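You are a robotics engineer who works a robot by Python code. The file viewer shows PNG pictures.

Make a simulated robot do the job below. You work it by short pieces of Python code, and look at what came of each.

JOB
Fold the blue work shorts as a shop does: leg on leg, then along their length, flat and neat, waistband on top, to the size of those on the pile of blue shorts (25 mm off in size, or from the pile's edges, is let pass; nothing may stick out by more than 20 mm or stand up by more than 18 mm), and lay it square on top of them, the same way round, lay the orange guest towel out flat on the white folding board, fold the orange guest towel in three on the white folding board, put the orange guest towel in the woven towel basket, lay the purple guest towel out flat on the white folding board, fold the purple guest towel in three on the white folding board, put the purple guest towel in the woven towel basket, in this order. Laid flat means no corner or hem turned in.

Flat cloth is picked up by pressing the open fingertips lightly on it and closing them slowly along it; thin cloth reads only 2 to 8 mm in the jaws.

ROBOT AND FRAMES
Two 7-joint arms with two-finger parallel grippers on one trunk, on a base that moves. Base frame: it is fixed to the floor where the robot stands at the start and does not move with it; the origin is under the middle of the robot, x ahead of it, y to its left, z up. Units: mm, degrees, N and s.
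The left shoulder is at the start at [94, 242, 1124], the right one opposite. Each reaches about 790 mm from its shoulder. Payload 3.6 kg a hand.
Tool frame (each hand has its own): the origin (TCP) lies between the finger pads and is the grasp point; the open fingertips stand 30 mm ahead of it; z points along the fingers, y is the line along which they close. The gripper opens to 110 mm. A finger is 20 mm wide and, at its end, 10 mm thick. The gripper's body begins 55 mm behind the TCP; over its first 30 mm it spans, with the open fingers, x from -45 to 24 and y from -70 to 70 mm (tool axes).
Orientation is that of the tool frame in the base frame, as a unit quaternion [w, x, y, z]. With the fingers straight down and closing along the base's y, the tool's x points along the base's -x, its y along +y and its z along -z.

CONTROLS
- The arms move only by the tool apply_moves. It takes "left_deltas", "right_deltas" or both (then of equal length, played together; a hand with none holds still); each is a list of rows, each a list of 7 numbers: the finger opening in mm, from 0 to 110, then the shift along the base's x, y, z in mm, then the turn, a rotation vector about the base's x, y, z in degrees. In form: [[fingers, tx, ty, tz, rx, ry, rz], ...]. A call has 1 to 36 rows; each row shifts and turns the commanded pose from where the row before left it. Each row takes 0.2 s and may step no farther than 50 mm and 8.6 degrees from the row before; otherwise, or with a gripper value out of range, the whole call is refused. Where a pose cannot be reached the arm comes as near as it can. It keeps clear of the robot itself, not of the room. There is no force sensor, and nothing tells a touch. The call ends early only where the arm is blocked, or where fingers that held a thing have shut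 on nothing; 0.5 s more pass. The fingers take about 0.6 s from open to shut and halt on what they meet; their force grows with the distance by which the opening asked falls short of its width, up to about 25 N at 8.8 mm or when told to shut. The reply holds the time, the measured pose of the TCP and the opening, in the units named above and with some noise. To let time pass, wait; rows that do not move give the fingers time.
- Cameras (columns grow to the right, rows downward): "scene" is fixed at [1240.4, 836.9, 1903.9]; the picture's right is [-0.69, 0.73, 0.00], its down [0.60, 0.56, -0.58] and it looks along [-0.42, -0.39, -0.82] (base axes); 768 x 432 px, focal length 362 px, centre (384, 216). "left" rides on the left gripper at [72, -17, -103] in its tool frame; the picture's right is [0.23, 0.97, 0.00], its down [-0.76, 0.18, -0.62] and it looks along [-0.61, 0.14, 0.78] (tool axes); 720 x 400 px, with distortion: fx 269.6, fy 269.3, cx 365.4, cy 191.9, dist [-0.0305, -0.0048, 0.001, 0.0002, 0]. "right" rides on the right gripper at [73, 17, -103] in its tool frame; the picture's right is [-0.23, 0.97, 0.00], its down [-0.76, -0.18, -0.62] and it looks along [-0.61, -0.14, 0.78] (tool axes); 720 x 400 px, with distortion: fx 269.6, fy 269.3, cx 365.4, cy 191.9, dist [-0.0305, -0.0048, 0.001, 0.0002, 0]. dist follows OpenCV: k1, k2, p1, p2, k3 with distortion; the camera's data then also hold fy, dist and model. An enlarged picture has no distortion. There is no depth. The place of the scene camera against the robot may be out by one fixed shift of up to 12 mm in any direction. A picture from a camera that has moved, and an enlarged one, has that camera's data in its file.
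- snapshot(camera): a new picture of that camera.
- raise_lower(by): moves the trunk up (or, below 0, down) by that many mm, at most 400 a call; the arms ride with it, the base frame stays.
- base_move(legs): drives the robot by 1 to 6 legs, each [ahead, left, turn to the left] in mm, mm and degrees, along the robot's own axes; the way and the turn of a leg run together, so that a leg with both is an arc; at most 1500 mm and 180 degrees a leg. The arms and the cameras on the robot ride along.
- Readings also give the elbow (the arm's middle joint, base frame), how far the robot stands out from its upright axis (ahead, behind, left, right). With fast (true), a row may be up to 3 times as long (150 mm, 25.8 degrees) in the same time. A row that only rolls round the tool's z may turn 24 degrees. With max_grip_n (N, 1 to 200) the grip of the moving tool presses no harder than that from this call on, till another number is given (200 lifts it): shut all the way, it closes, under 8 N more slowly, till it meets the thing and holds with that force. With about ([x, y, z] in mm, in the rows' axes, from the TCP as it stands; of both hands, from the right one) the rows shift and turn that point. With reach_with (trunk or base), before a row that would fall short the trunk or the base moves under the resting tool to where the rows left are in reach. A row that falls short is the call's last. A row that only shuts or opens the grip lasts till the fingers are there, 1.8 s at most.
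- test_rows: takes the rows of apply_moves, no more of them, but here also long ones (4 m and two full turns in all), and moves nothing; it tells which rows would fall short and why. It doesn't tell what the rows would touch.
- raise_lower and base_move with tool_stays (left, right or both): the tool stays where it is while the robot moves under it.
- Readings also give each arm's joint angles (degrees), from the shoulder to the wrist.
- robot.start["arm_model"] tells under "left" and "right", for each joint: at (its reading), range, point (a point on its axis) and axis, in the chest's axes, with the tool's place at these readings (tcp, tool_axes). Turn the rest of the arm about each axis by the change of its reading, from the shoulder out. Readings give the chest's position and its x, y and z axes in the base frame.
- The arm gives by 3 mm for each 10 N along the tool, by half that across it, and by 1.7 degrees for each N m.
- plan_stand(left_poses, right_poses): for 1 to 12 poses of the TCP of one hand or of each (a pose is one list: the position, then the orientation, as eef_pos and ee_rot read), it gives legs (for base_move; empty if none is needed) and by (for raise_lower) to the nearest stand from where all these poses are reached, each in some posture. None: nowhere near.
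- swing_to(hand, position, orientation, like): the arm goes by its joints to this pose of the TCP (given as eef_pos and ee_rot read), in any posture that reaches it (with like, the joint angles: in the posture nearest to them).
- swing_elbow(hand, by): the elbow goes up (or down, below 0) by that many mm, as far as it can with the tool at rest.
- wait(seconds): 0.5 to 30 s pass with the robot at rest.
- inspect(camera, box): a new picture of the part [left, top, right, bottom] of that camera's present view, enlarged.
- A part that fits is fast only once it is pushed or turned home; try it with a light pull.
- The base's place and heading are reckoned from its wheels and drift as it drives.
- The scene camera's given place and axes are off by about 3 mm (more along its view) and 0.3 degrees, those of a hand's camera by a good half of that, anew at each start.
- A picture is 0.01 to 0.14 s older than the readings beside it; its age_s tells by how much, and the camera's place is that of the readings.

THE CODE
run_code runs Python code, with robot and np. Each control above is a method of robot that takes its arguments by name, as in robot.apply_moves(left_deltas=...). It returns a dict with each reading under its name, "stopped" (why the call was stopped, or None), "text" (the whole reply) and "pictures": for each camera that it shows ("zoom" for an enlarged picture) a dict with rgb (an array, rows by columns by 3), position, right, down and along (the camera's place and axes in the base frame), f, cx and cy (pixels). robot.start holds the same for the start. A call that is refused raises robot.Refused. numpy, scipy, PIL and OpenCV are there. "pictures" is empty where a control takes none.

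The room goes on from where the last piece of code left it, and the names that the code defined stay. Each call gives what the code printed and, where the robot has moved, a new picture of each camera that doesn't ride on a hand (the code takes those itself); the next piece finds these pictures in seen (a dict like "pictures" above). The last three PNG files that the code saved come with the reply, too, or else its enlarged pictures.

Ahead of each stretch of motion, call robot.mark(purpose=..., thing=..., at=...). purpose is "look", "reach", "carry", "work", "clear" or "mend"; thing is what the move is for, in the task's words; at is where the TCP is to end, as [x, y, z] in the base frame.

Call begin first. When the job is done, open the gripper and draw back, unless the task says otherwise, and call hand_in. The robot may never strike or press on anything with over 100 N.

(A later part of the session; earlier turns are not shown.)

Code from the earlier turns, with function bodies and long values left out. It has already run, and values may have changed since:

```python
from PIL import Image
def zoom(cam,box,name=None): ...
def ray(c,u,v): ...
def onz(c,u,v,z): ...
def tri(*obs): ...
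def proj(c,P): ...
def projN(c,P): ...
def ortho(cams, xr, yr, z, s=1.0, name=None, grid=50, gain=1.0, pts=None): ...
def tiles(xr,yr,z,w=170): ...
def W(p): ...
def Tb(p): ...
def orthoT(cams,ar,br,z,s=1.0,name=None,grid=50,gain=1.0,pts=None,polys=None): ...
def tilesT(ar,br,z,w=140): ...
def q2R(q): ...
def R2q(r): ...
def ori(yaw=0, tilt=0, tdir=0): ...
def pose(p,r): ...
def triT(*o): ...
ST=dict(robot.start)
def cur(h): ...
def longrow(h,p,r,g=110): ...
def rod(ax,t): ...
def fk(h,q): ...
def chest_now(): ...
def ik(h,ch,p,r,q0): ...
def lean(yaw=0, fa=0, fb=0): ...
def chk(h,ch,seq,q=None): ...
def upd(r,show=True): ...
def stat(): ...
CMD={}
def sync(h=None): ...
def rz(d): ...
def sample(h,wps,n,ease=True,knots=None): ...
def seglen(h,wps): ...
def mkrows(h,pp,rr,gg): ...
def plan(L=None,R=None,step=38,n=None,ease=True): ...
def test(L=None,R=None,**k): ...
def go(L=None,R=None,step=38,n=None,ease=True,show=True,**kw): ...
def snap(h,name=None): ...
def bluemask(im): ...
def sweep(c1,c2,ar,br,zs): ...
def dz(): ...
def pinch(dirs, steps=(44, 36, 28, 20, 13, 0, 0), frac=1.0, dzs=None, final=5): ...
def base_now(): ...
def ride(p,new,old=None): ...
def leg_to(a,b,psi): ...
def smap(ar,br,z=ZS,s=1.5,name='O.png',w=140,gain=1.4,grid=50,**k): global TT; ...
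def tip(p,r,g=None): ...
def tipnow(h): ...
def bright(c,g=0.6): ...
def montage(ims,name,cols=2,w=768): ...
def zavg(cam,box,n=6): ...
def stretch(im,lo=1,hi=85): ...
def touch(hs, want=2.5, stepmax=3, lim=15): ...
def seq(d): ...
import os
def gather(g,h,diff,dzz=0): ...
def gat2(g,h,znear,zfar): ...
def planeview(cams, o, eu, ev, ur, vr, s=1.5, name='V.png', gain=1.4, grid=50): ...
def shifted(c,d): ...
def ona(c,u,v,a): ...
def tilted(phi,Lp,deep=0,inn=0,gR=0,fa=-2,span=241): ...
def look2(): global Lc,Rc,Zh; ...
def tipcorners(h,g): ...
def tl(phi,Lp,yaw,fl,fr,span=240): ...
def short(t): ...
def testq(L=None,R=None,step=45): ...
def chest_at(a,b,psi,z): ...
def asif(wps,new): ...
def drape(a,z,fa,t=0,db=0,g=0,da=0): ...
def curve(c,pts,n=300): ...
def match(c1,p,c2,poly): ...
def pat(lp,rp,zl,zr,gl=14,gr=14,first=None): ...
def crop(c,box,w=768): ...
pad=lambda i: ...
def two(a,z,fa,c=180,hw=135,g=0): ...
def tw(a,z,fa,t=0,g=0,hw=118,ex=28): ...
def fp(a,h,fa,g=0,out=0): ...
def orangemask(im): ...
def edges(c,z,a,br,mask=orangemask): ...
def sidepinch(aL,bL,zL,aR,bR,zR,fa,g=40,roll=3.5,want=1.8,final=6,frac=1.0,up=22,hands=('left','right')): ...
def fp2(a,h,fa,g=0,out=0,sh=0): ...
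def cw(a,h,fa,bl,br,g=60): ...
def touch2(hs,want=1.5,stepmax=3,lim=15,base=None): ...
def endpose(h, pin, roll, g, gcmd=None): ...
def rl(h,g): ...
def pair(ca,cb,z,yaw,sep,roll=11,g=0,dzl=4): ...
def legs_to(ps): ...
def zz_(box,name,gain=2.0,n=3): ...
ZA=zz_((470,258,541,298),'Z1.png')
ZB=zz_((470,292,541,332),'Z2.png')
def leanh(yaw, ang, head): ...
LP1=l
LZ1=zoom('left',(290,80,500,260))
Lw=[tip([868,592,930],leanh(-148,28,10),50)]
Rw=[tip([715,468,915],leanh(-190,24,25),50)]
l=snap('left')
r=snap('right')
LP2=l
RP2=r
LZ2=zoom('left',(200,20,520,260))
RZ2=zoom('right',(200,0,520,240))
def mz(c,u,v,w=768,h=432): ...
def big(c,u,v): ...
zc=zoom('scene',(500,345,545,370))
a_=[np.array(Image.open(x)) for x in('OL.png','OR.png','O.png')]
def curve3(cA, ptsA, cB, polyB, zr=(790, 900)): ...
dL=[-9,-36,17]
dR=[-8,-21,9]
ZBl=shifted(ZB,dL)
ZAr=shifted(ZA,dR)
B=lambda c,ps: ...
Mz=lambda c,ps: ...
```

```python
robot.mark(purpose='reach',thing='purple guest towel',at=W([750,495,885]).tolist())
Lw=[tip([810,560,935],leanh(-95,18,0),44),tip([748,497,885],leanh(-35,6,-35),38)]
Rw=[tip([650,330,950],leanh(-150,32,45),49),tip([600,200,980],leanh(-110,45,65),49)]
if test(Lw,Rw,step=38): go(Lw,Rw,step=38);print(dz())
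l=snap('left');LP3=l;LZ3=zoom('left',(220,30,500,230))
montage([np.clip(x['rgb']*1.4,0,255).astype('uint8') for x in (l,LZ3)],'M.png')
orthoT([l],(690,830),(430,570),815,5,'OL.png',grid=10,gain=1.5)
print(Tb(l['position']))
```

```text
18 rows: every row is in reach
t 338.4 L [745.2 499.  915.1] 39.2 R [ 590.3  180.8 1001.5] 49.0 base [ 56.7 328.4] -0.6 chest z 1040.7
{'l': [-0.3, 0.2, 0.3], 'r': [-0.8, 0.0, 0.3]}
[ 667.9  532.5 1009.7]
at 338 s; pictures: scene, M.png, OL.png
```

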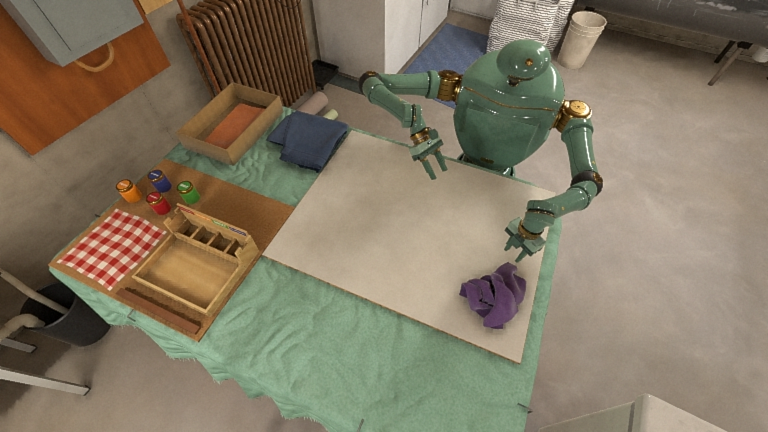

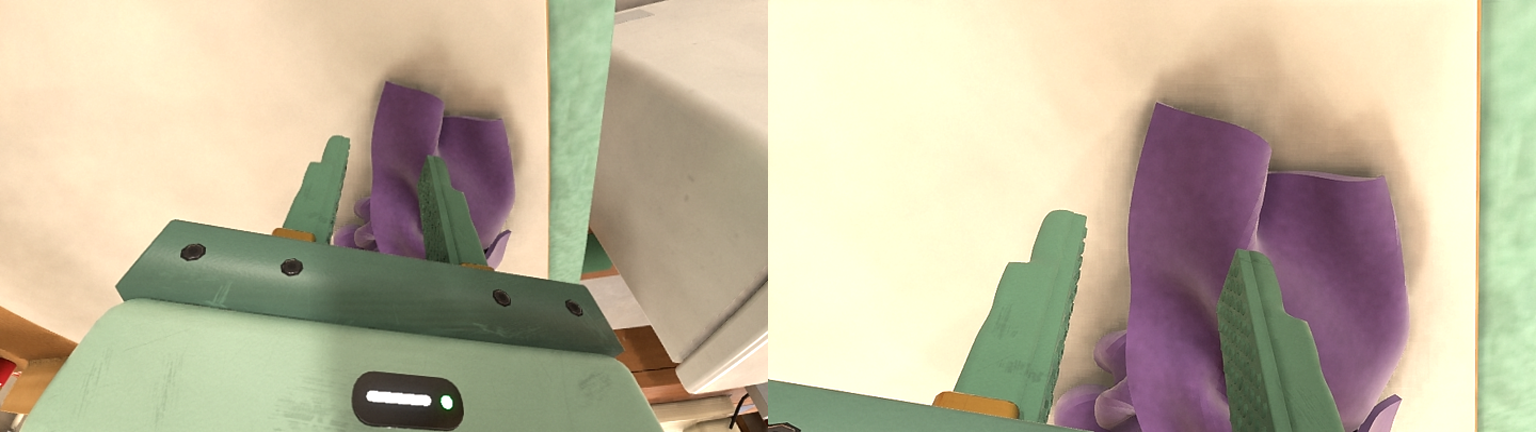

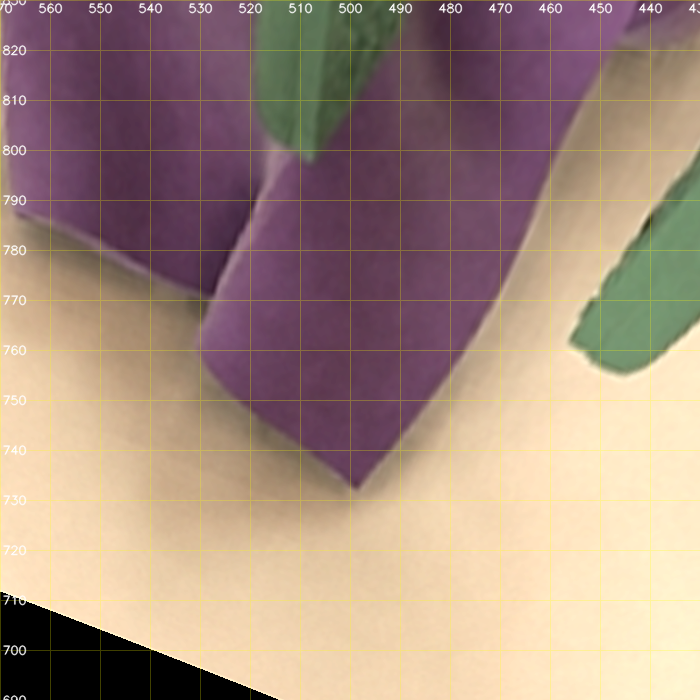

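```python
def gpose(pin,yaw,nh,roll,g,gc=None):
    n=np.array([np.cos(np.radians(nh)),np.sin(np.radians(nh)),0]);out=-n*np.cos(np.radians(roll))+np.array([0,0,-np.sin(np.radians(roll))])
    return tip(np.array(pin,float)+out*g/2,leanh(yaw,roll,nh),g if gc is None else gc)
P4=np.array([765.5,508,814.])
robot.mark(purpose='reach',thing='purple guest towel',at=W([754,492,842]).tolist())
Lw=[gpose(P4+[0,0,38],-35,55,4,40),gpose(P4+[0,0,2],-35,55,4,40)]
if test(Lw,None,step=20):
    go(Lw,None,step=20);print(dz())
    touch2(['left'],want=1.8,stepmax=2.5,lim=12,base={'left':0.3})
l=snap('left');lz=zoom('left',(260,60,480,220));z=zoom('scene',(480,240,551,290))
montage([np.clip(x['rgb']*1.5,0,255).astype('uint8') for x in (l,lz,z)],'M.png')
```

```text
4 rows: every row is in reach
t 339.7 L [753.1 490.8 844.7] 39.2 R [ 590.8  180.3 1001.8] 49.0 base [ 56.7 328.4] -0.6 chest z 1040.7
{'l': [0.2, 0.9, 0.2], 'r': [-0.2, -0.5, 0.6]}
{'l': [-0.7, 0.4, 1.0], 'r': [-0.2, -0.5, 0.5]}
{'l': [-0.2, 0.5, 1.2], 'r': [-0.5, -0.6, 0.6]}
{'l': [-0.6, 0.3, 1.8], 'r': [-0.4, -0.5, 0.5]}
t 340.9 L [752.3 490.3 841.8] 39.5 R [ 590.6  180.3 1001.7] 49.0 base [ 56.7 328.3] -0.6 chest z 1040.7
at 341 s; pictures: scene, M.png
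```

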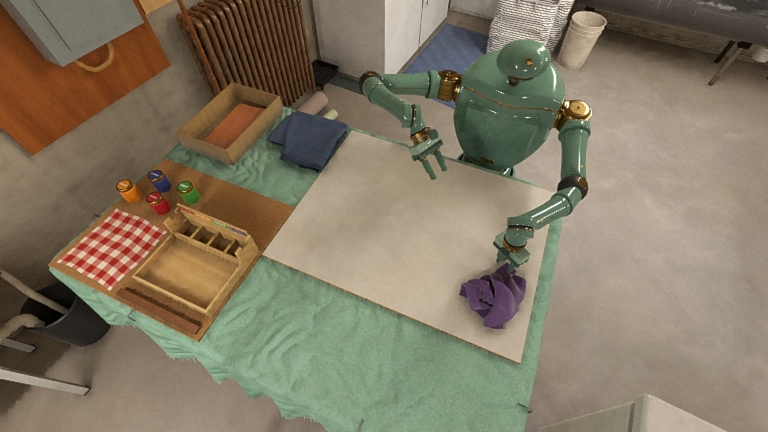

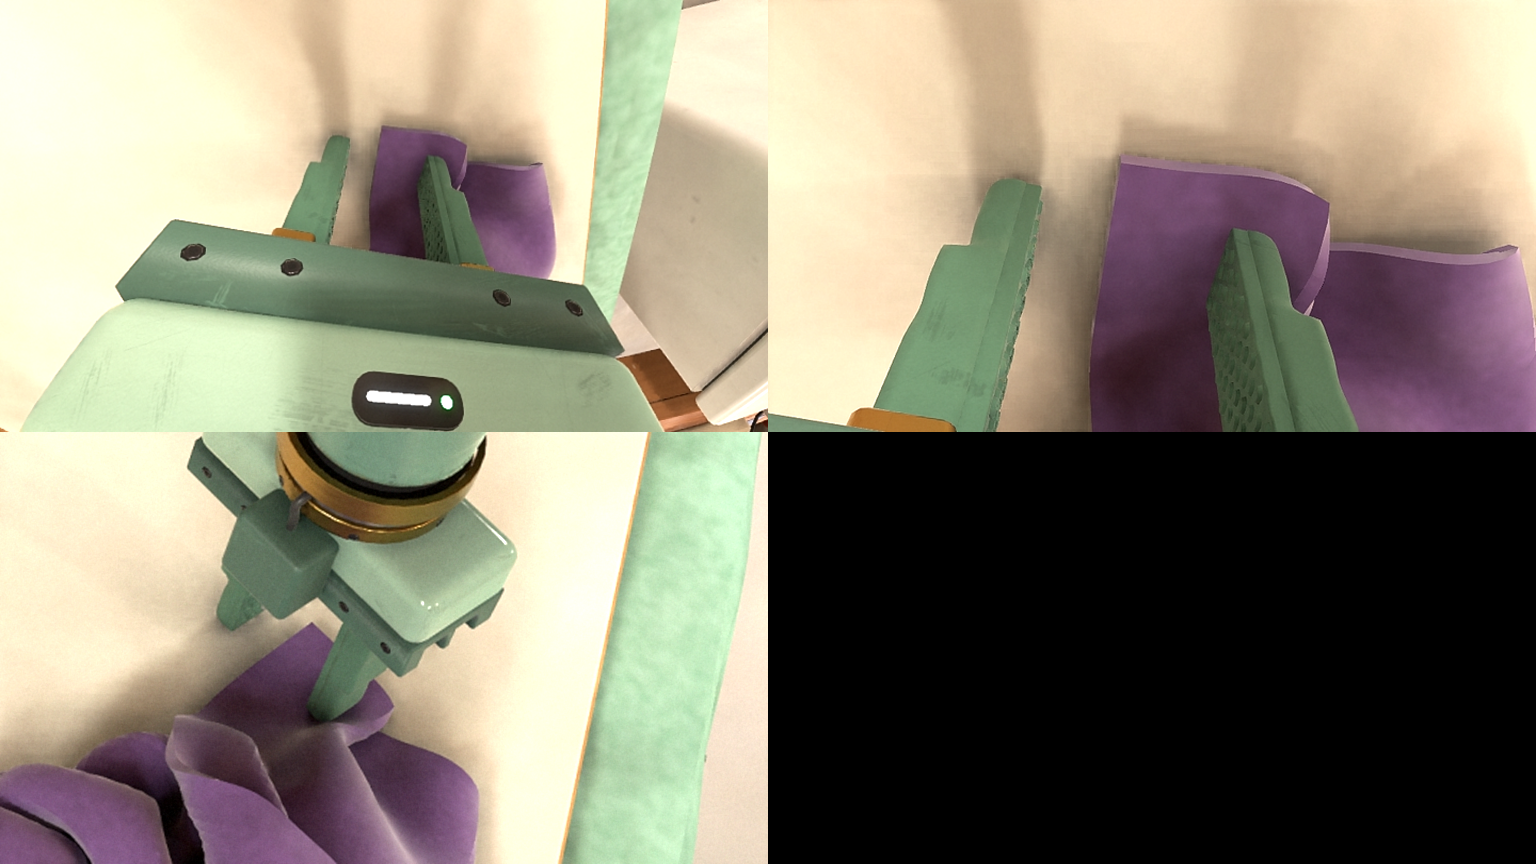

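```python
o4=CMD['left'][0][2]-gpose(P4,-35,55,4,40)[0][2]-0.6;print(o4)
rr=lambda g:np.degrees(np.arcsin(4.6/(max(g,16)+10)))
seq({'left':[gpose(P4+[0,0,o4],-35,55,rr(g),g,gc) for g,gc in [(40,40),(34,34),(28,28),(23,23),(18,18),(13,13),(7,0),(5,0)]]});print(dz())
l=snap('left');lz=zoom('left',(260,60,480,220));z=zoom('scene',(480,240,551,290))
montage([np.clip(x['rgb']*1.5,0,255).astype('uint8') for x in (lz,z)],'M.png')
```

```text
-3.1317920329122217
t 342.8 L [760.7 501.5 841.4] 4.8 R [ 590.6  180.3 1001.8] 49.0 base [ 56.7 328.4] -0.6 chest z 1040.7
{'l': [-0.4, -0.1, 1.4], 'r': [-0.4, -0.5, 0.6]}
at 343 s; pictures: scene, M.png
```

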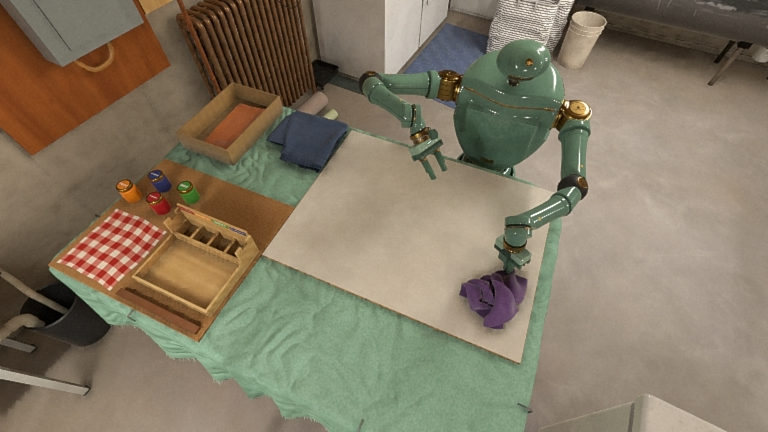

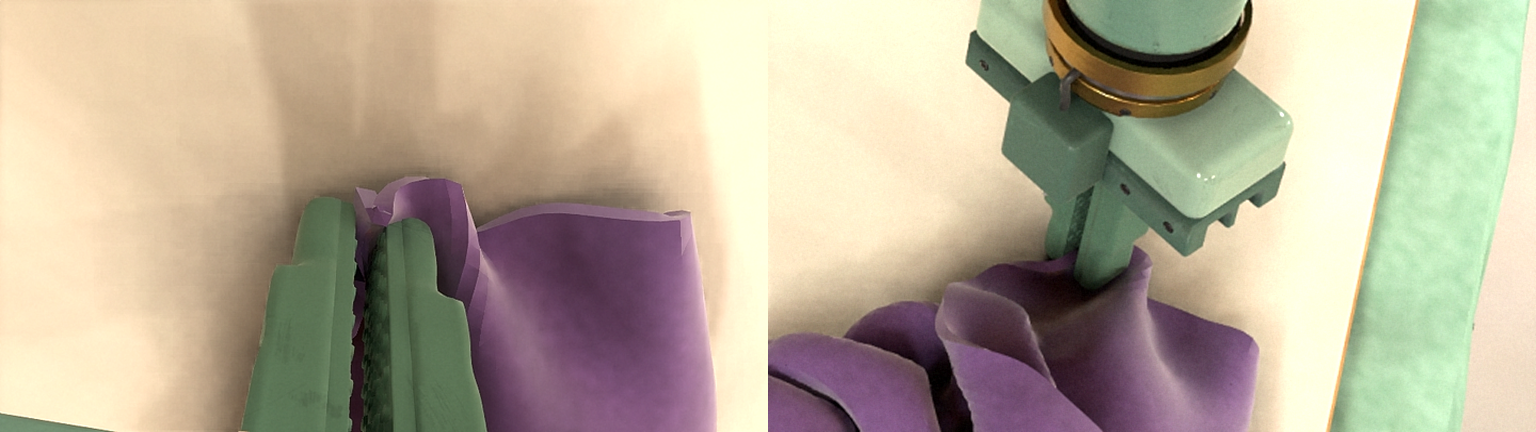

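```python
robot.mark(purpose='work',thing='purple guest towel',at=W([650,450,1365]).tolist())
Lw=[tip([763,504,850],leanh(-37,8,50),0),tip([745,490,980],leanh(-58,8,20),0)]
if test(Lw,None,step=26): go(Lw,None,step=26);print(dz())
l=snap('left');z=zoom('scene',(440,190,620,340))
montage([np.clip(x['rgb']*1.4,0,255).astype('uint8') for x in (l,z)],'M.png')
```

```text
7 rows: every row is in reach
t 344.6 L [ 741.1  489.1 1010.3] 4.8 R [ 591.   180.4 1001.5] 49.0 base [ 56.7 328.3] -0.6 chest z 1040.6
{'l': [0.1, 0.5, 0.6], 'r': [-0.0, -0.3, 0.3]}
at 345 s; pictures: scene, M.png
```

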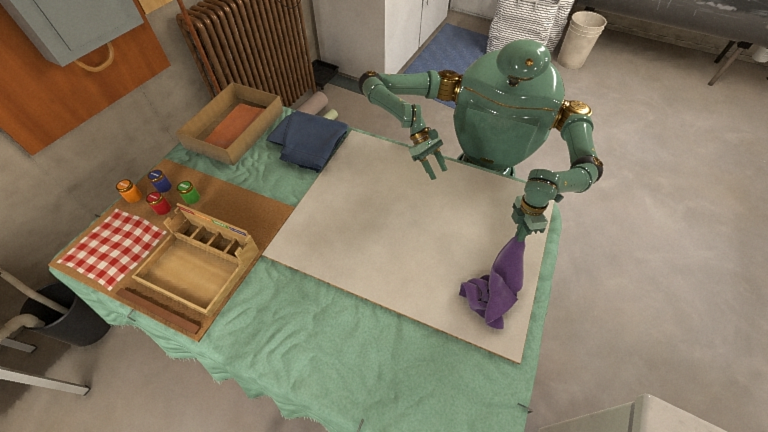

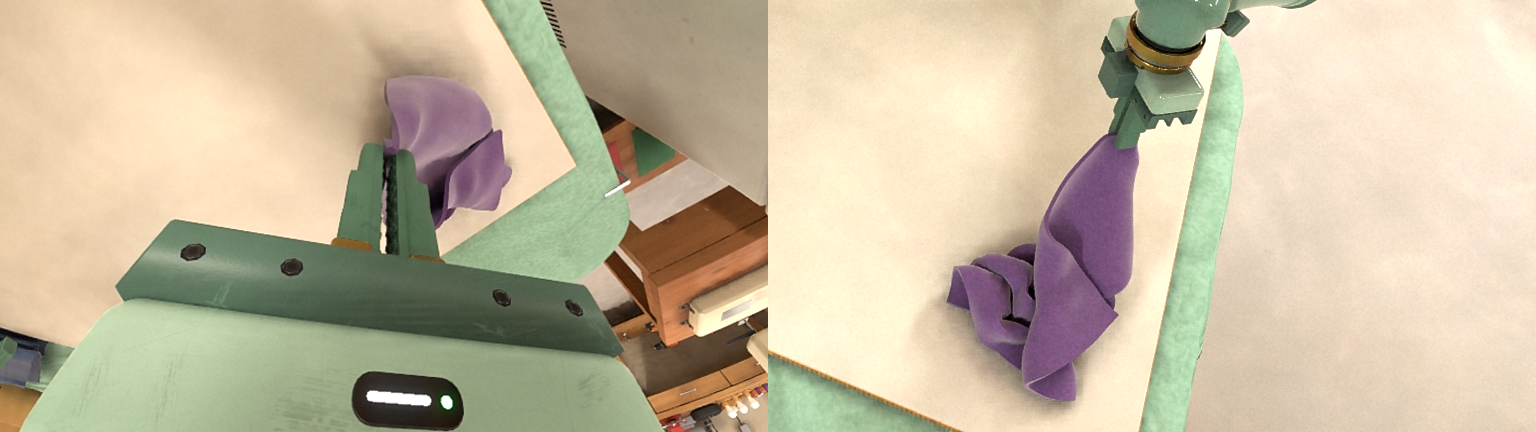

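```python
Lw=[tip([660,450,1125],leanh(-90,10,0),0)];Rw=[tip([600,210,930],leanh(-110,68,70),49)]
if test(Lw,Rw,step=30):
    go(Lw,Rw,step=30);print(dz())
    if ST['left_gripper_width']>2:
        r_=robot.raise_lower(by=210);upd(r_);print(r_['stopped']);sync()
upd(robot.wait(seconds=1))
l=snap('left');r=snap('right');z=zoom('scene',(440,130,660,330))
montage([np.clip(x['rgb']*1.3,0,255).astype('uint8') for x in (l,r,z)],'M.png')
print(tipnow('left'),tipnow('right'))
```

```text
7 rows: every row is in reach
t 346.9 L [ 654.3  450.3 1155.7] 4.5 R [589.7 184.1 940.6] 49.0 base [ 56.7 328.3] -0.6 chest z 1040.6
{'l': [-0.5, 0.3, 1.2], 'r': [-0.8, 0.2, -0.6]}
t 349.9 L [ 655.2  450.3 1338.3] 4.5 R [ 590.7  183.7 1124.6] 49.0 base [ 56.8 328.4] -0.6 chest z 1223.4
None
t 351.2 L [ 654.6  450.3 1339.4] 4.5 R [ 589.7  183.9 1125.5] 49.0 base [ 56.7 328.3] -0.6 chest z 1223.9
[ 659.9  450.3 1309.9] [ 599.2  210.  1114.3]
at 353 s; pictures: scene, M.png
```

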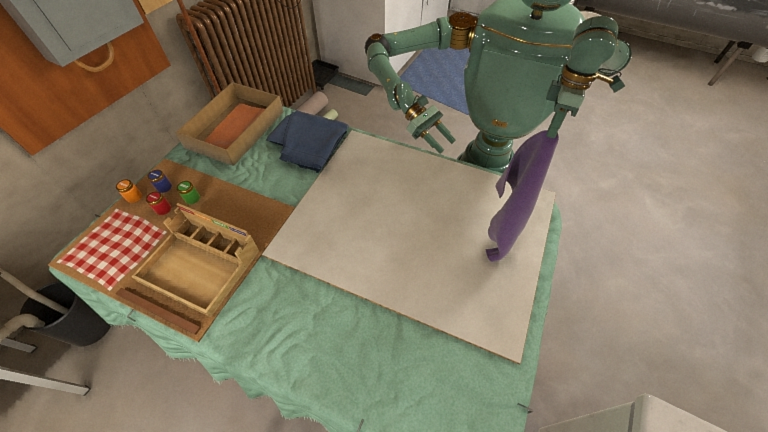

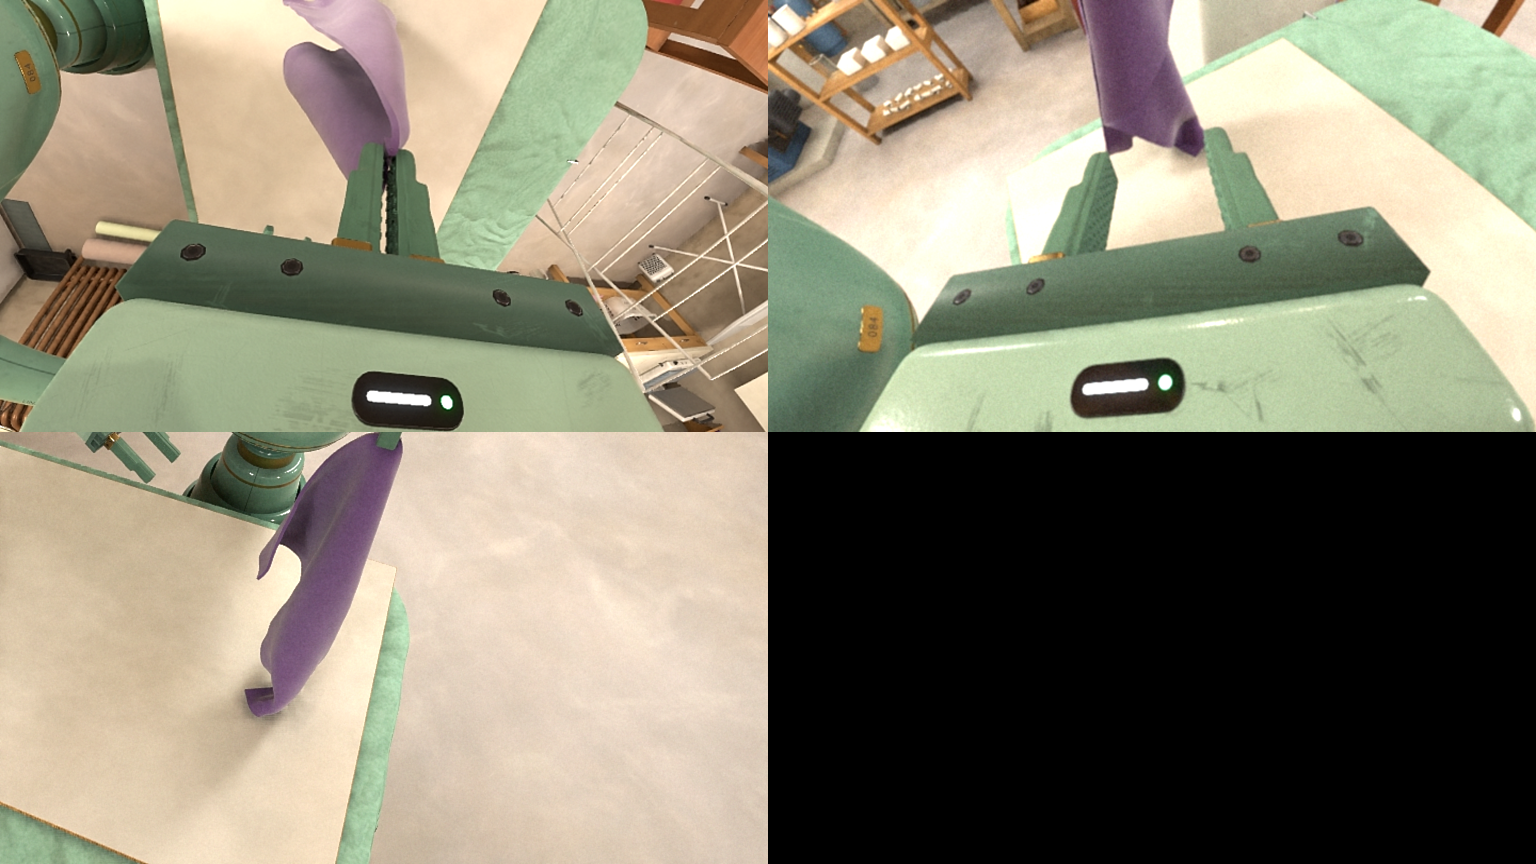

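```python
ZS1=zz_((470,145,570,215),'Z1.png',gain=1.7,n=2)
RZ=zoom('right',(240,0,480,160));Image.fromarray(np.clip(RZ['rgb']*2.0,0,255).astype('uint8')).resize((1380,776),Image.LANCZOS).save('Z2.png')
LZ=zoom('left',(220,0,480,200));Image.fromarray(np.clip(LZ['rgb']*1.2,0,255).astype('uint8')).resize((1380,776),Image.LANCZOS).save('Z3.png')
print(Tb(r['position']),Tb(r['along']))
```

```text
[ 582.5  113.3 1231.5] [ 0.   0.5 -0.9]
at 358 s; pictures: Z1.png, Z2.png, Z3.png
```

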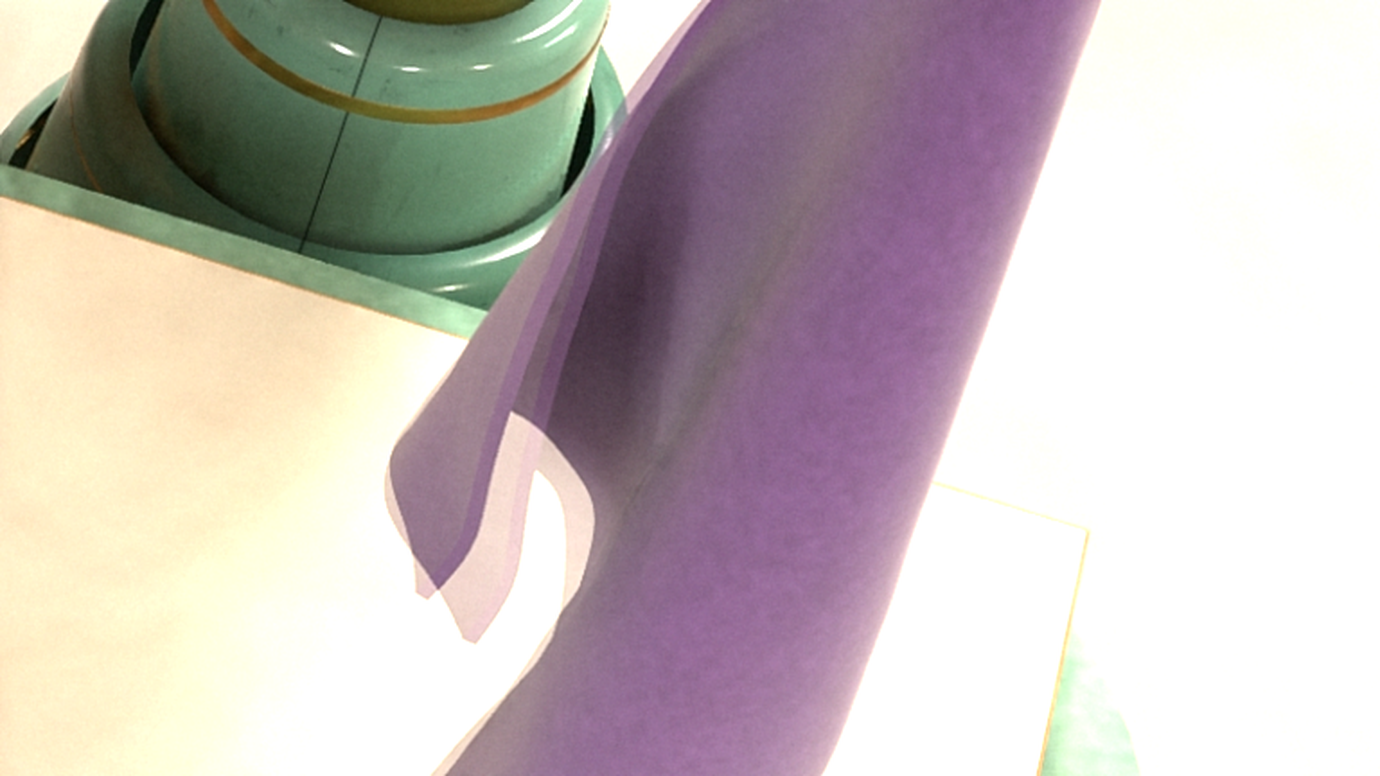

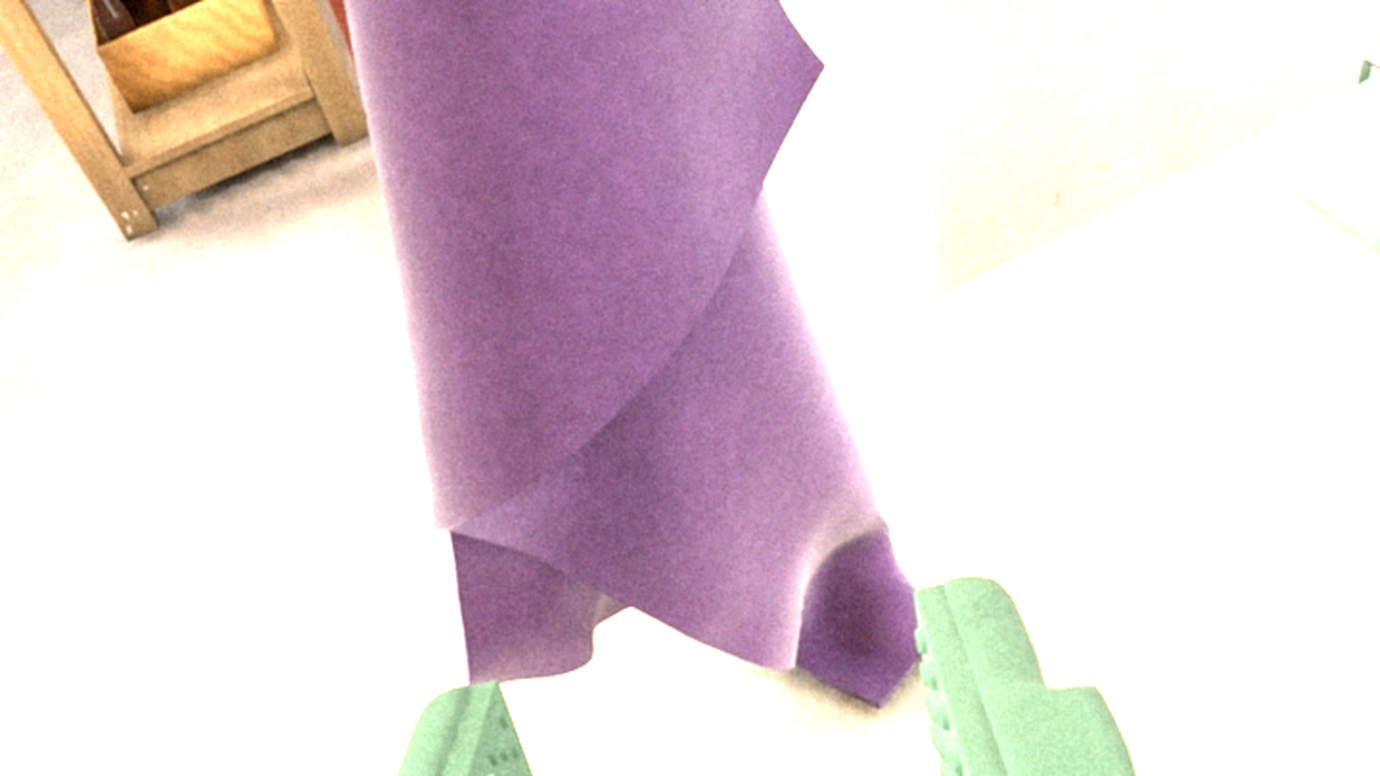

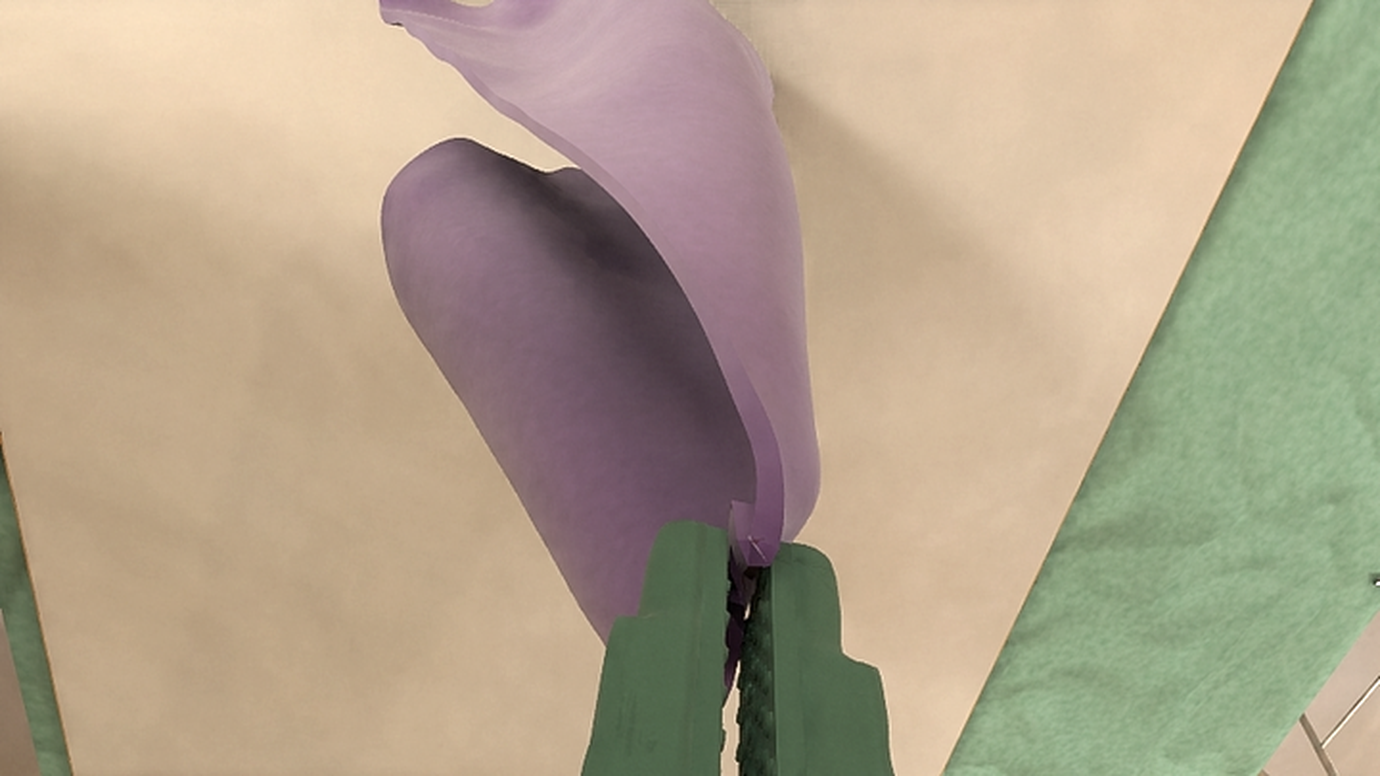

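```python
upd(robot.wait(seconds=2))
ZS1=zz_((470,145,570,215),'Z1.png',gain=1.5,n=1)
RZ=zoom('right',(240,0,480,160));Image.fromarray(np.clip(RZ['rgb']*1.7,0,255).astype('uint8')).resize((1380,776),Image.LANCZOS).save('Z2.png')
```

```text
t 361.0 L [ 654.6  450.4 1339.6] 4.5 R [ 589.5  183.8 1125.7] 49.0 base [ 56.7 328.4] -0.6 chest z 1223.9
at 361 s; pictures: scene, Z1.png, Z2.png
```

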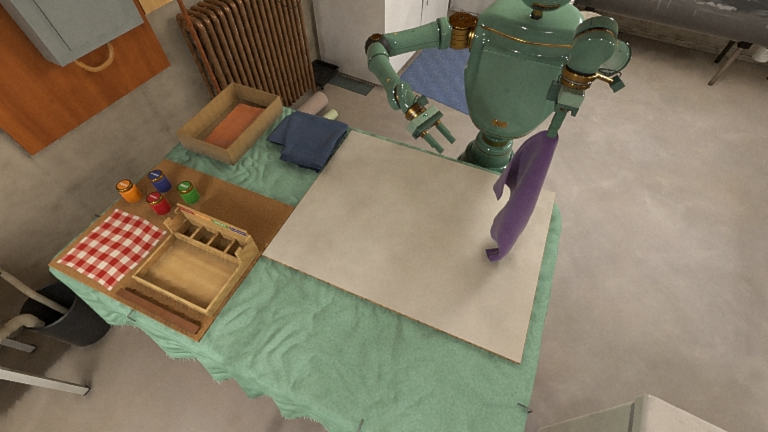

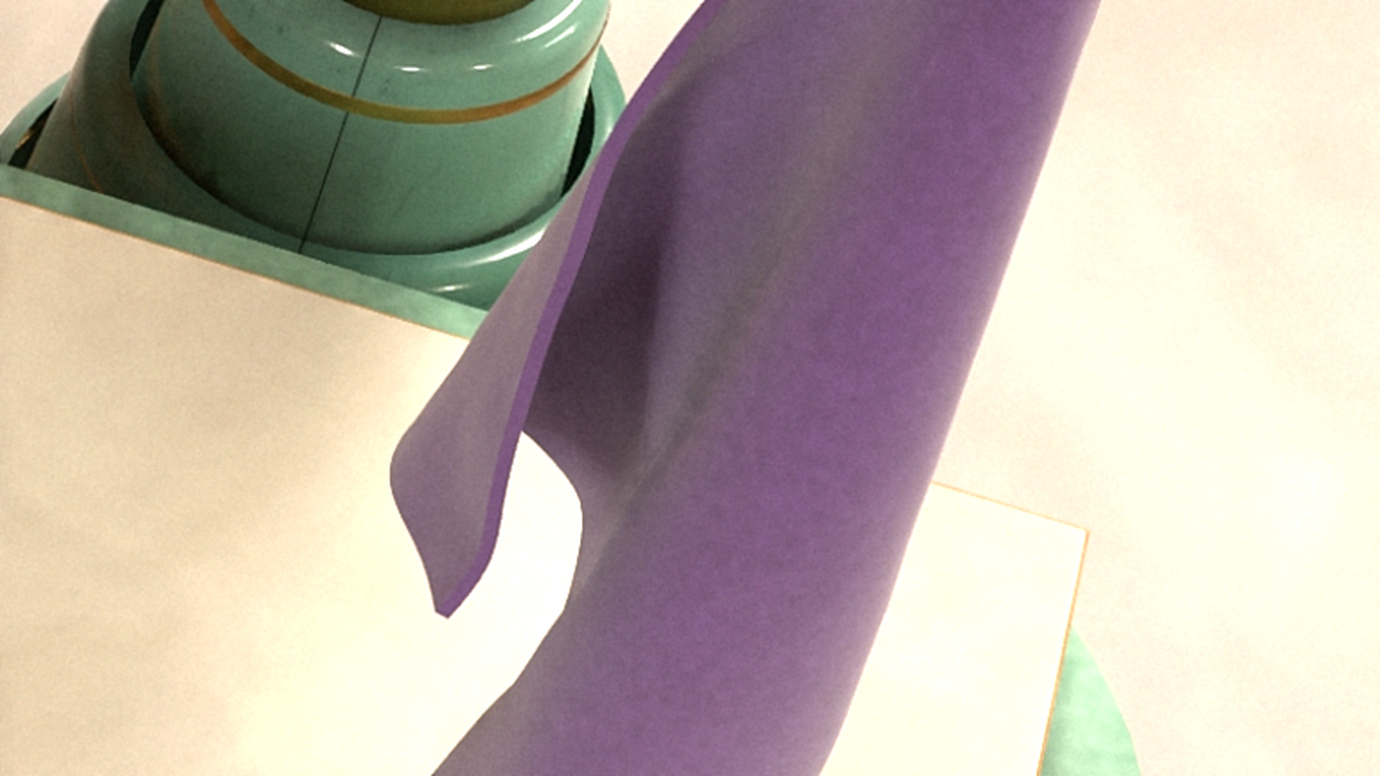

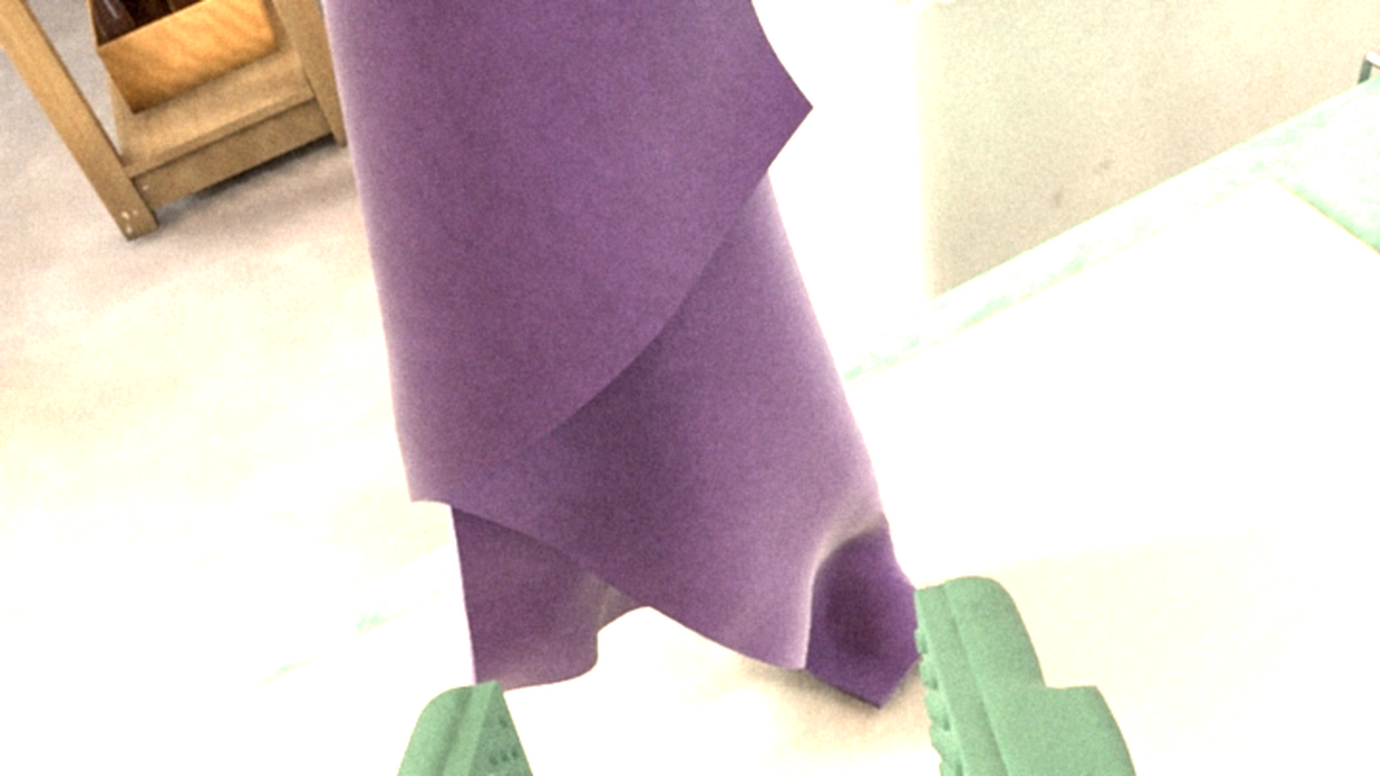

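```python
ZSr=shifted(ZS1,[-8,-20,9])
print('C2',triT(big(ZSr,443,616),big(RZ,812,107)))
print('short\n',curve3(RZ,B(RZ,[(790,72),(768,36),(752,2)]),ZSr,B(ZS1,[(445,616),(487,560),(500,490),(520,410),(550,310),(600,170)]),zr=(1000,1150)))
print('long\n',curve3(RZ,B(RZ,[(790,138),(768,172),(735,220),(700,272),(660,330),(600,392),(540,440)]),ZSr,B(ZS1,[(437,612),(425,565),(405,520),(390,478),(398,445)]),zr=(930,1100)))
```

```text
C2 (array([ 703.8,  401.4, 1063.3]), [1.8, 1.8])
short
 [[ 699.2  404.1 1073.     0.3]
 [ 695.9  405.7 1081.5    0.9]
 [ 692.6  403.5 1090.5    0.4]]
long
 [[ 690.3  388.2 1068.5    0.2]
 [ 682.2  384.4 1066.     0.2]
 [ 670.4  379.4 1062.5    0.2]
 [ 658.3  375.7 1057.5    0.1]
 [ 645.4  375.7 1049.     0.3]
 [ 627.2  377.3 1040.5    6.9]
 [ 609.6  381.1 1033.5   24.6]]
at 361 s; pictures: none, as the robot has not moved
```

```python
robot.mark(purpose='reach',thing='purple guest towel',at=W([615,380,1085]).tolist())
Lw=[tip([675,430,1318],leanh(-150,10,0),0),tip([690,410,1322],leanh(-212,10,0),0)]
Rw=[tip([606,245,1114],leanh(-104,67,76),55),tip([612,280,1114],leanh(-98,66,82),60)]
if test(Lw,Rw,n=20): go(Lw,Rw,n=20);print(dz())
upd(robot.wait(seconds=3))
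ZS1=zz_((440,125,580,225),'Z1.png',gain=1.4,n=1)
RZ=zoom('right',(220,0,500,200));Image.fromarray(np.clip(RZ['rgb']*1.6,0,255).astype('uint8')).resize((1380,776),Image.LANCZOS).save('Z2.png')
l=snap('left');r=snap('right');montage([l['rgb'],r['rgb']],'M.png')
```

```text
20 rows: left hand would fall short: row 4, 6, 8, 10, 12, 14, 17, 19 (row 4: the arm is stretched; short by 5.0 mm and 6.0 degrees; the last pose is in reach with the trunk moved by 200.0 mm; with reach_with the robot looks for a place from which the rows are in reach)
t 364.3 L [ 654.6  450.4 1339.6] 4.5 R [ 589.5  183.8 1125.7] 49.0 base [ 56.7 328.4] -0.6 chest z 1223.9
at 365 s; pictures: scene, Z1.png, Z2.png, M.png
```

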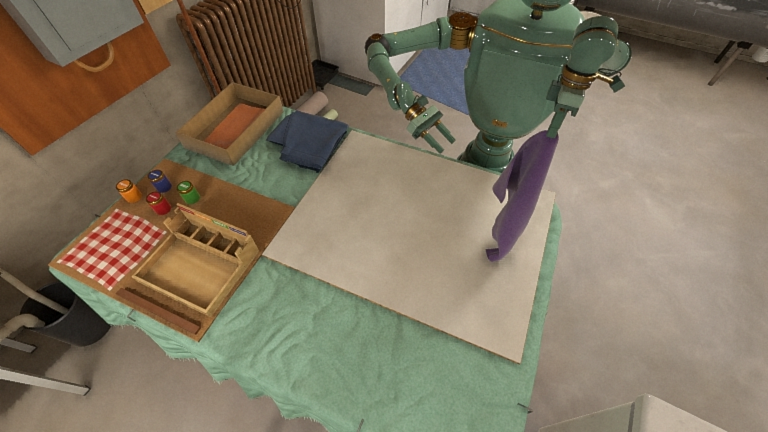

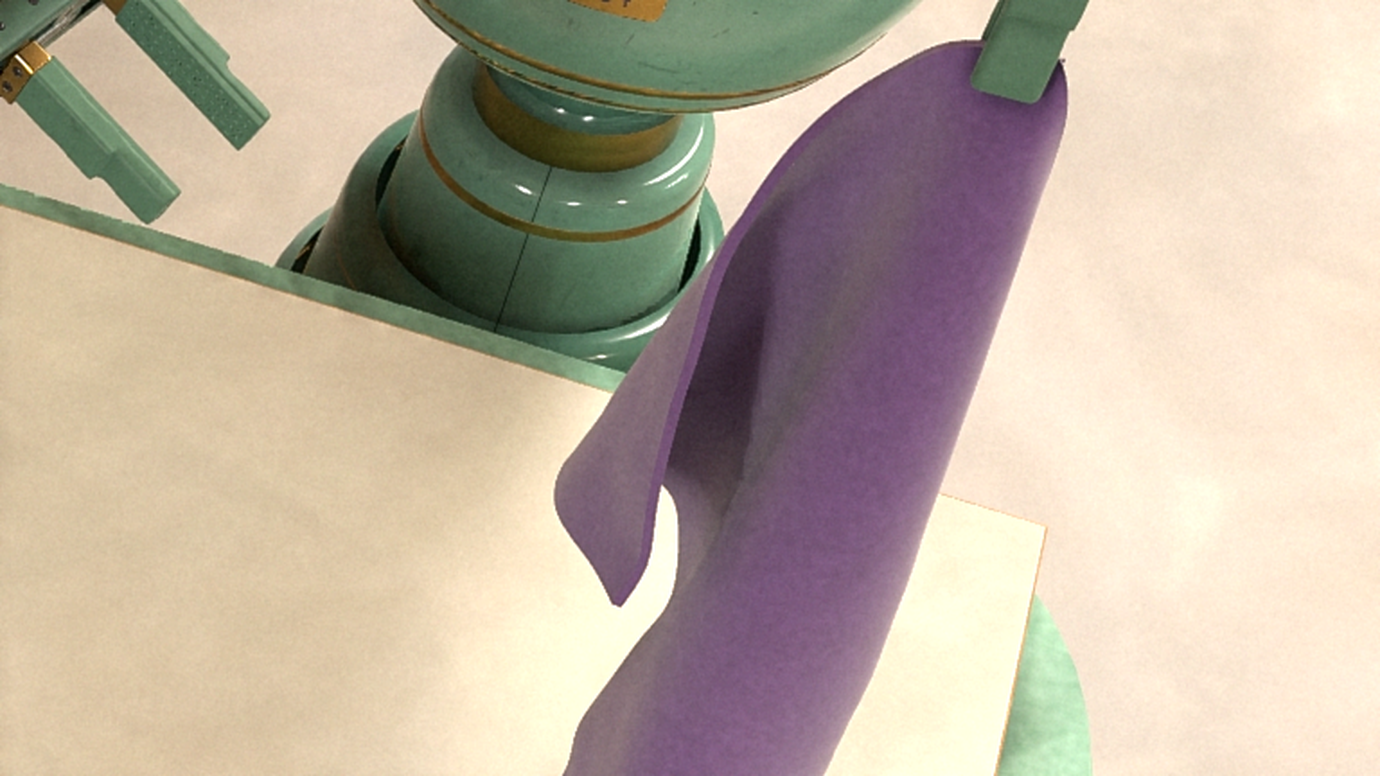

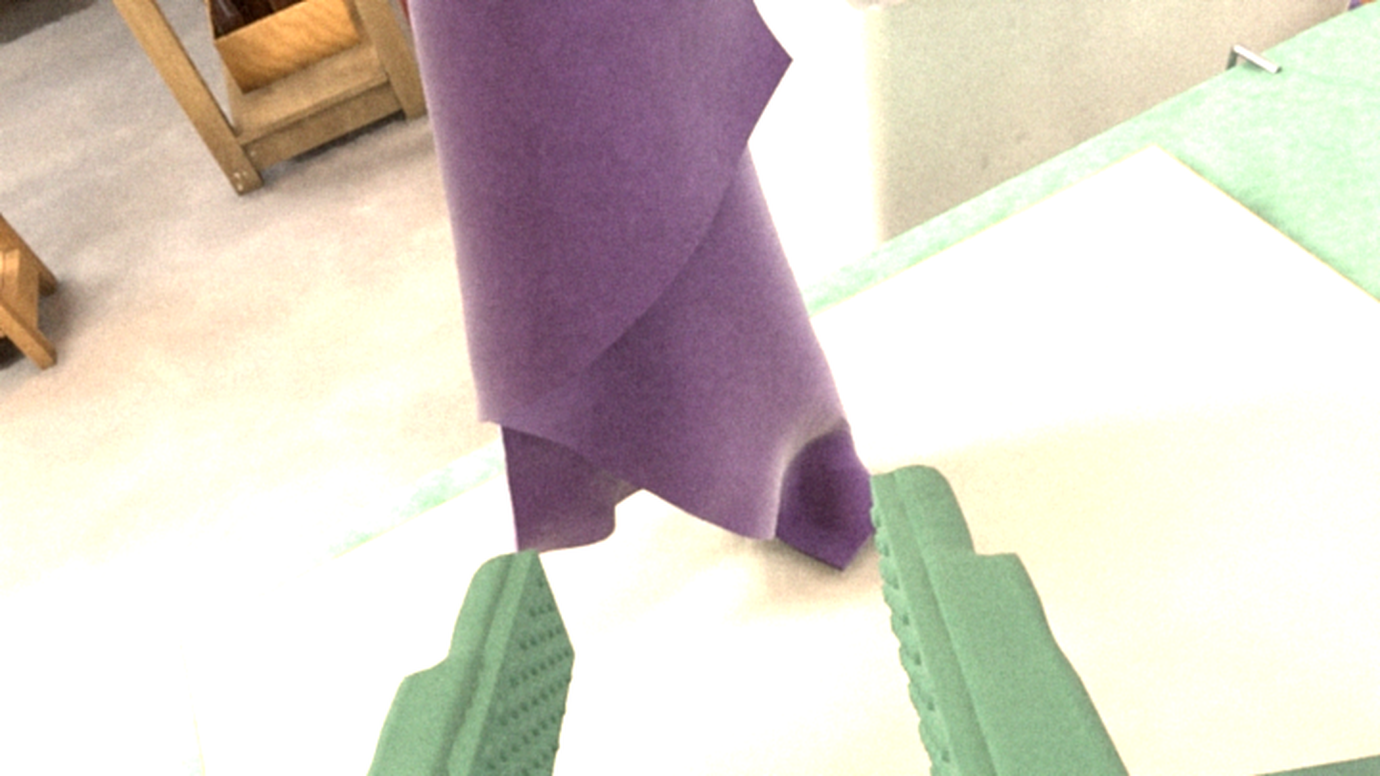

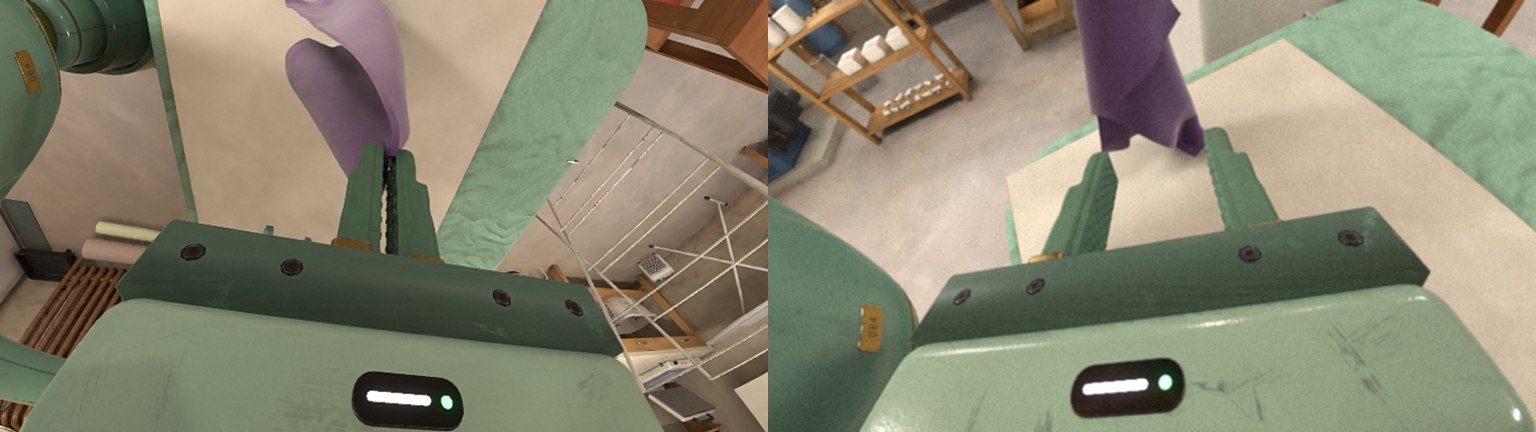

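```python
Lw=[tip([650,435,1310],leanh(-150,13,0),0),tip([645,420,1312],leanh(-212,14,0),0)]
Rw=[tip([585,250,1108],leanh(-104,67,76),55),tip([568,288,1104],leanh(-98,66,82),60)]
ok=test(Lw,Rw,n=20)
if ok:
    go(Lw,Rw,n=20);print(dz())
    upd(robot.wait(seconds=3))
    ZS1=zz_((440,115,580,215),'Z1.png',gain=1.4,n=1)
    RZ=zoom('right',(220,0,500,200));Image.fromarray(np.clip(RZ['rgb']*1.6,0,255).astype('uint8')).resize((1380,776),Image.LANCZOS).save('Z2.png')
    l=snap('left');r=snap('right');montage([l['rgb'],r['rgb']],'M.png')
```

```text
20 rows: every row is in reach
t 369.4 L [ 636.7  420.4 1342.9] 4.5 R [ 563.7  261.4 1117.5] 58.0 base [ 56.7 328.4] -0.6 chest z 1224.7
{'l': [-1.1, 0.4, 1.8], 'r': [-0.5, 0.5, 1.3]}
t 372.7 L [ 637.4  420.2 1342. ] 4.5 R [ 563.8  261.3 1117.5] 58.0 base [ 56.7 328.4] -0.6 chest z 1224.7
at 376 s; pictures: scene, Z1.png, Z2.png, M.png
```

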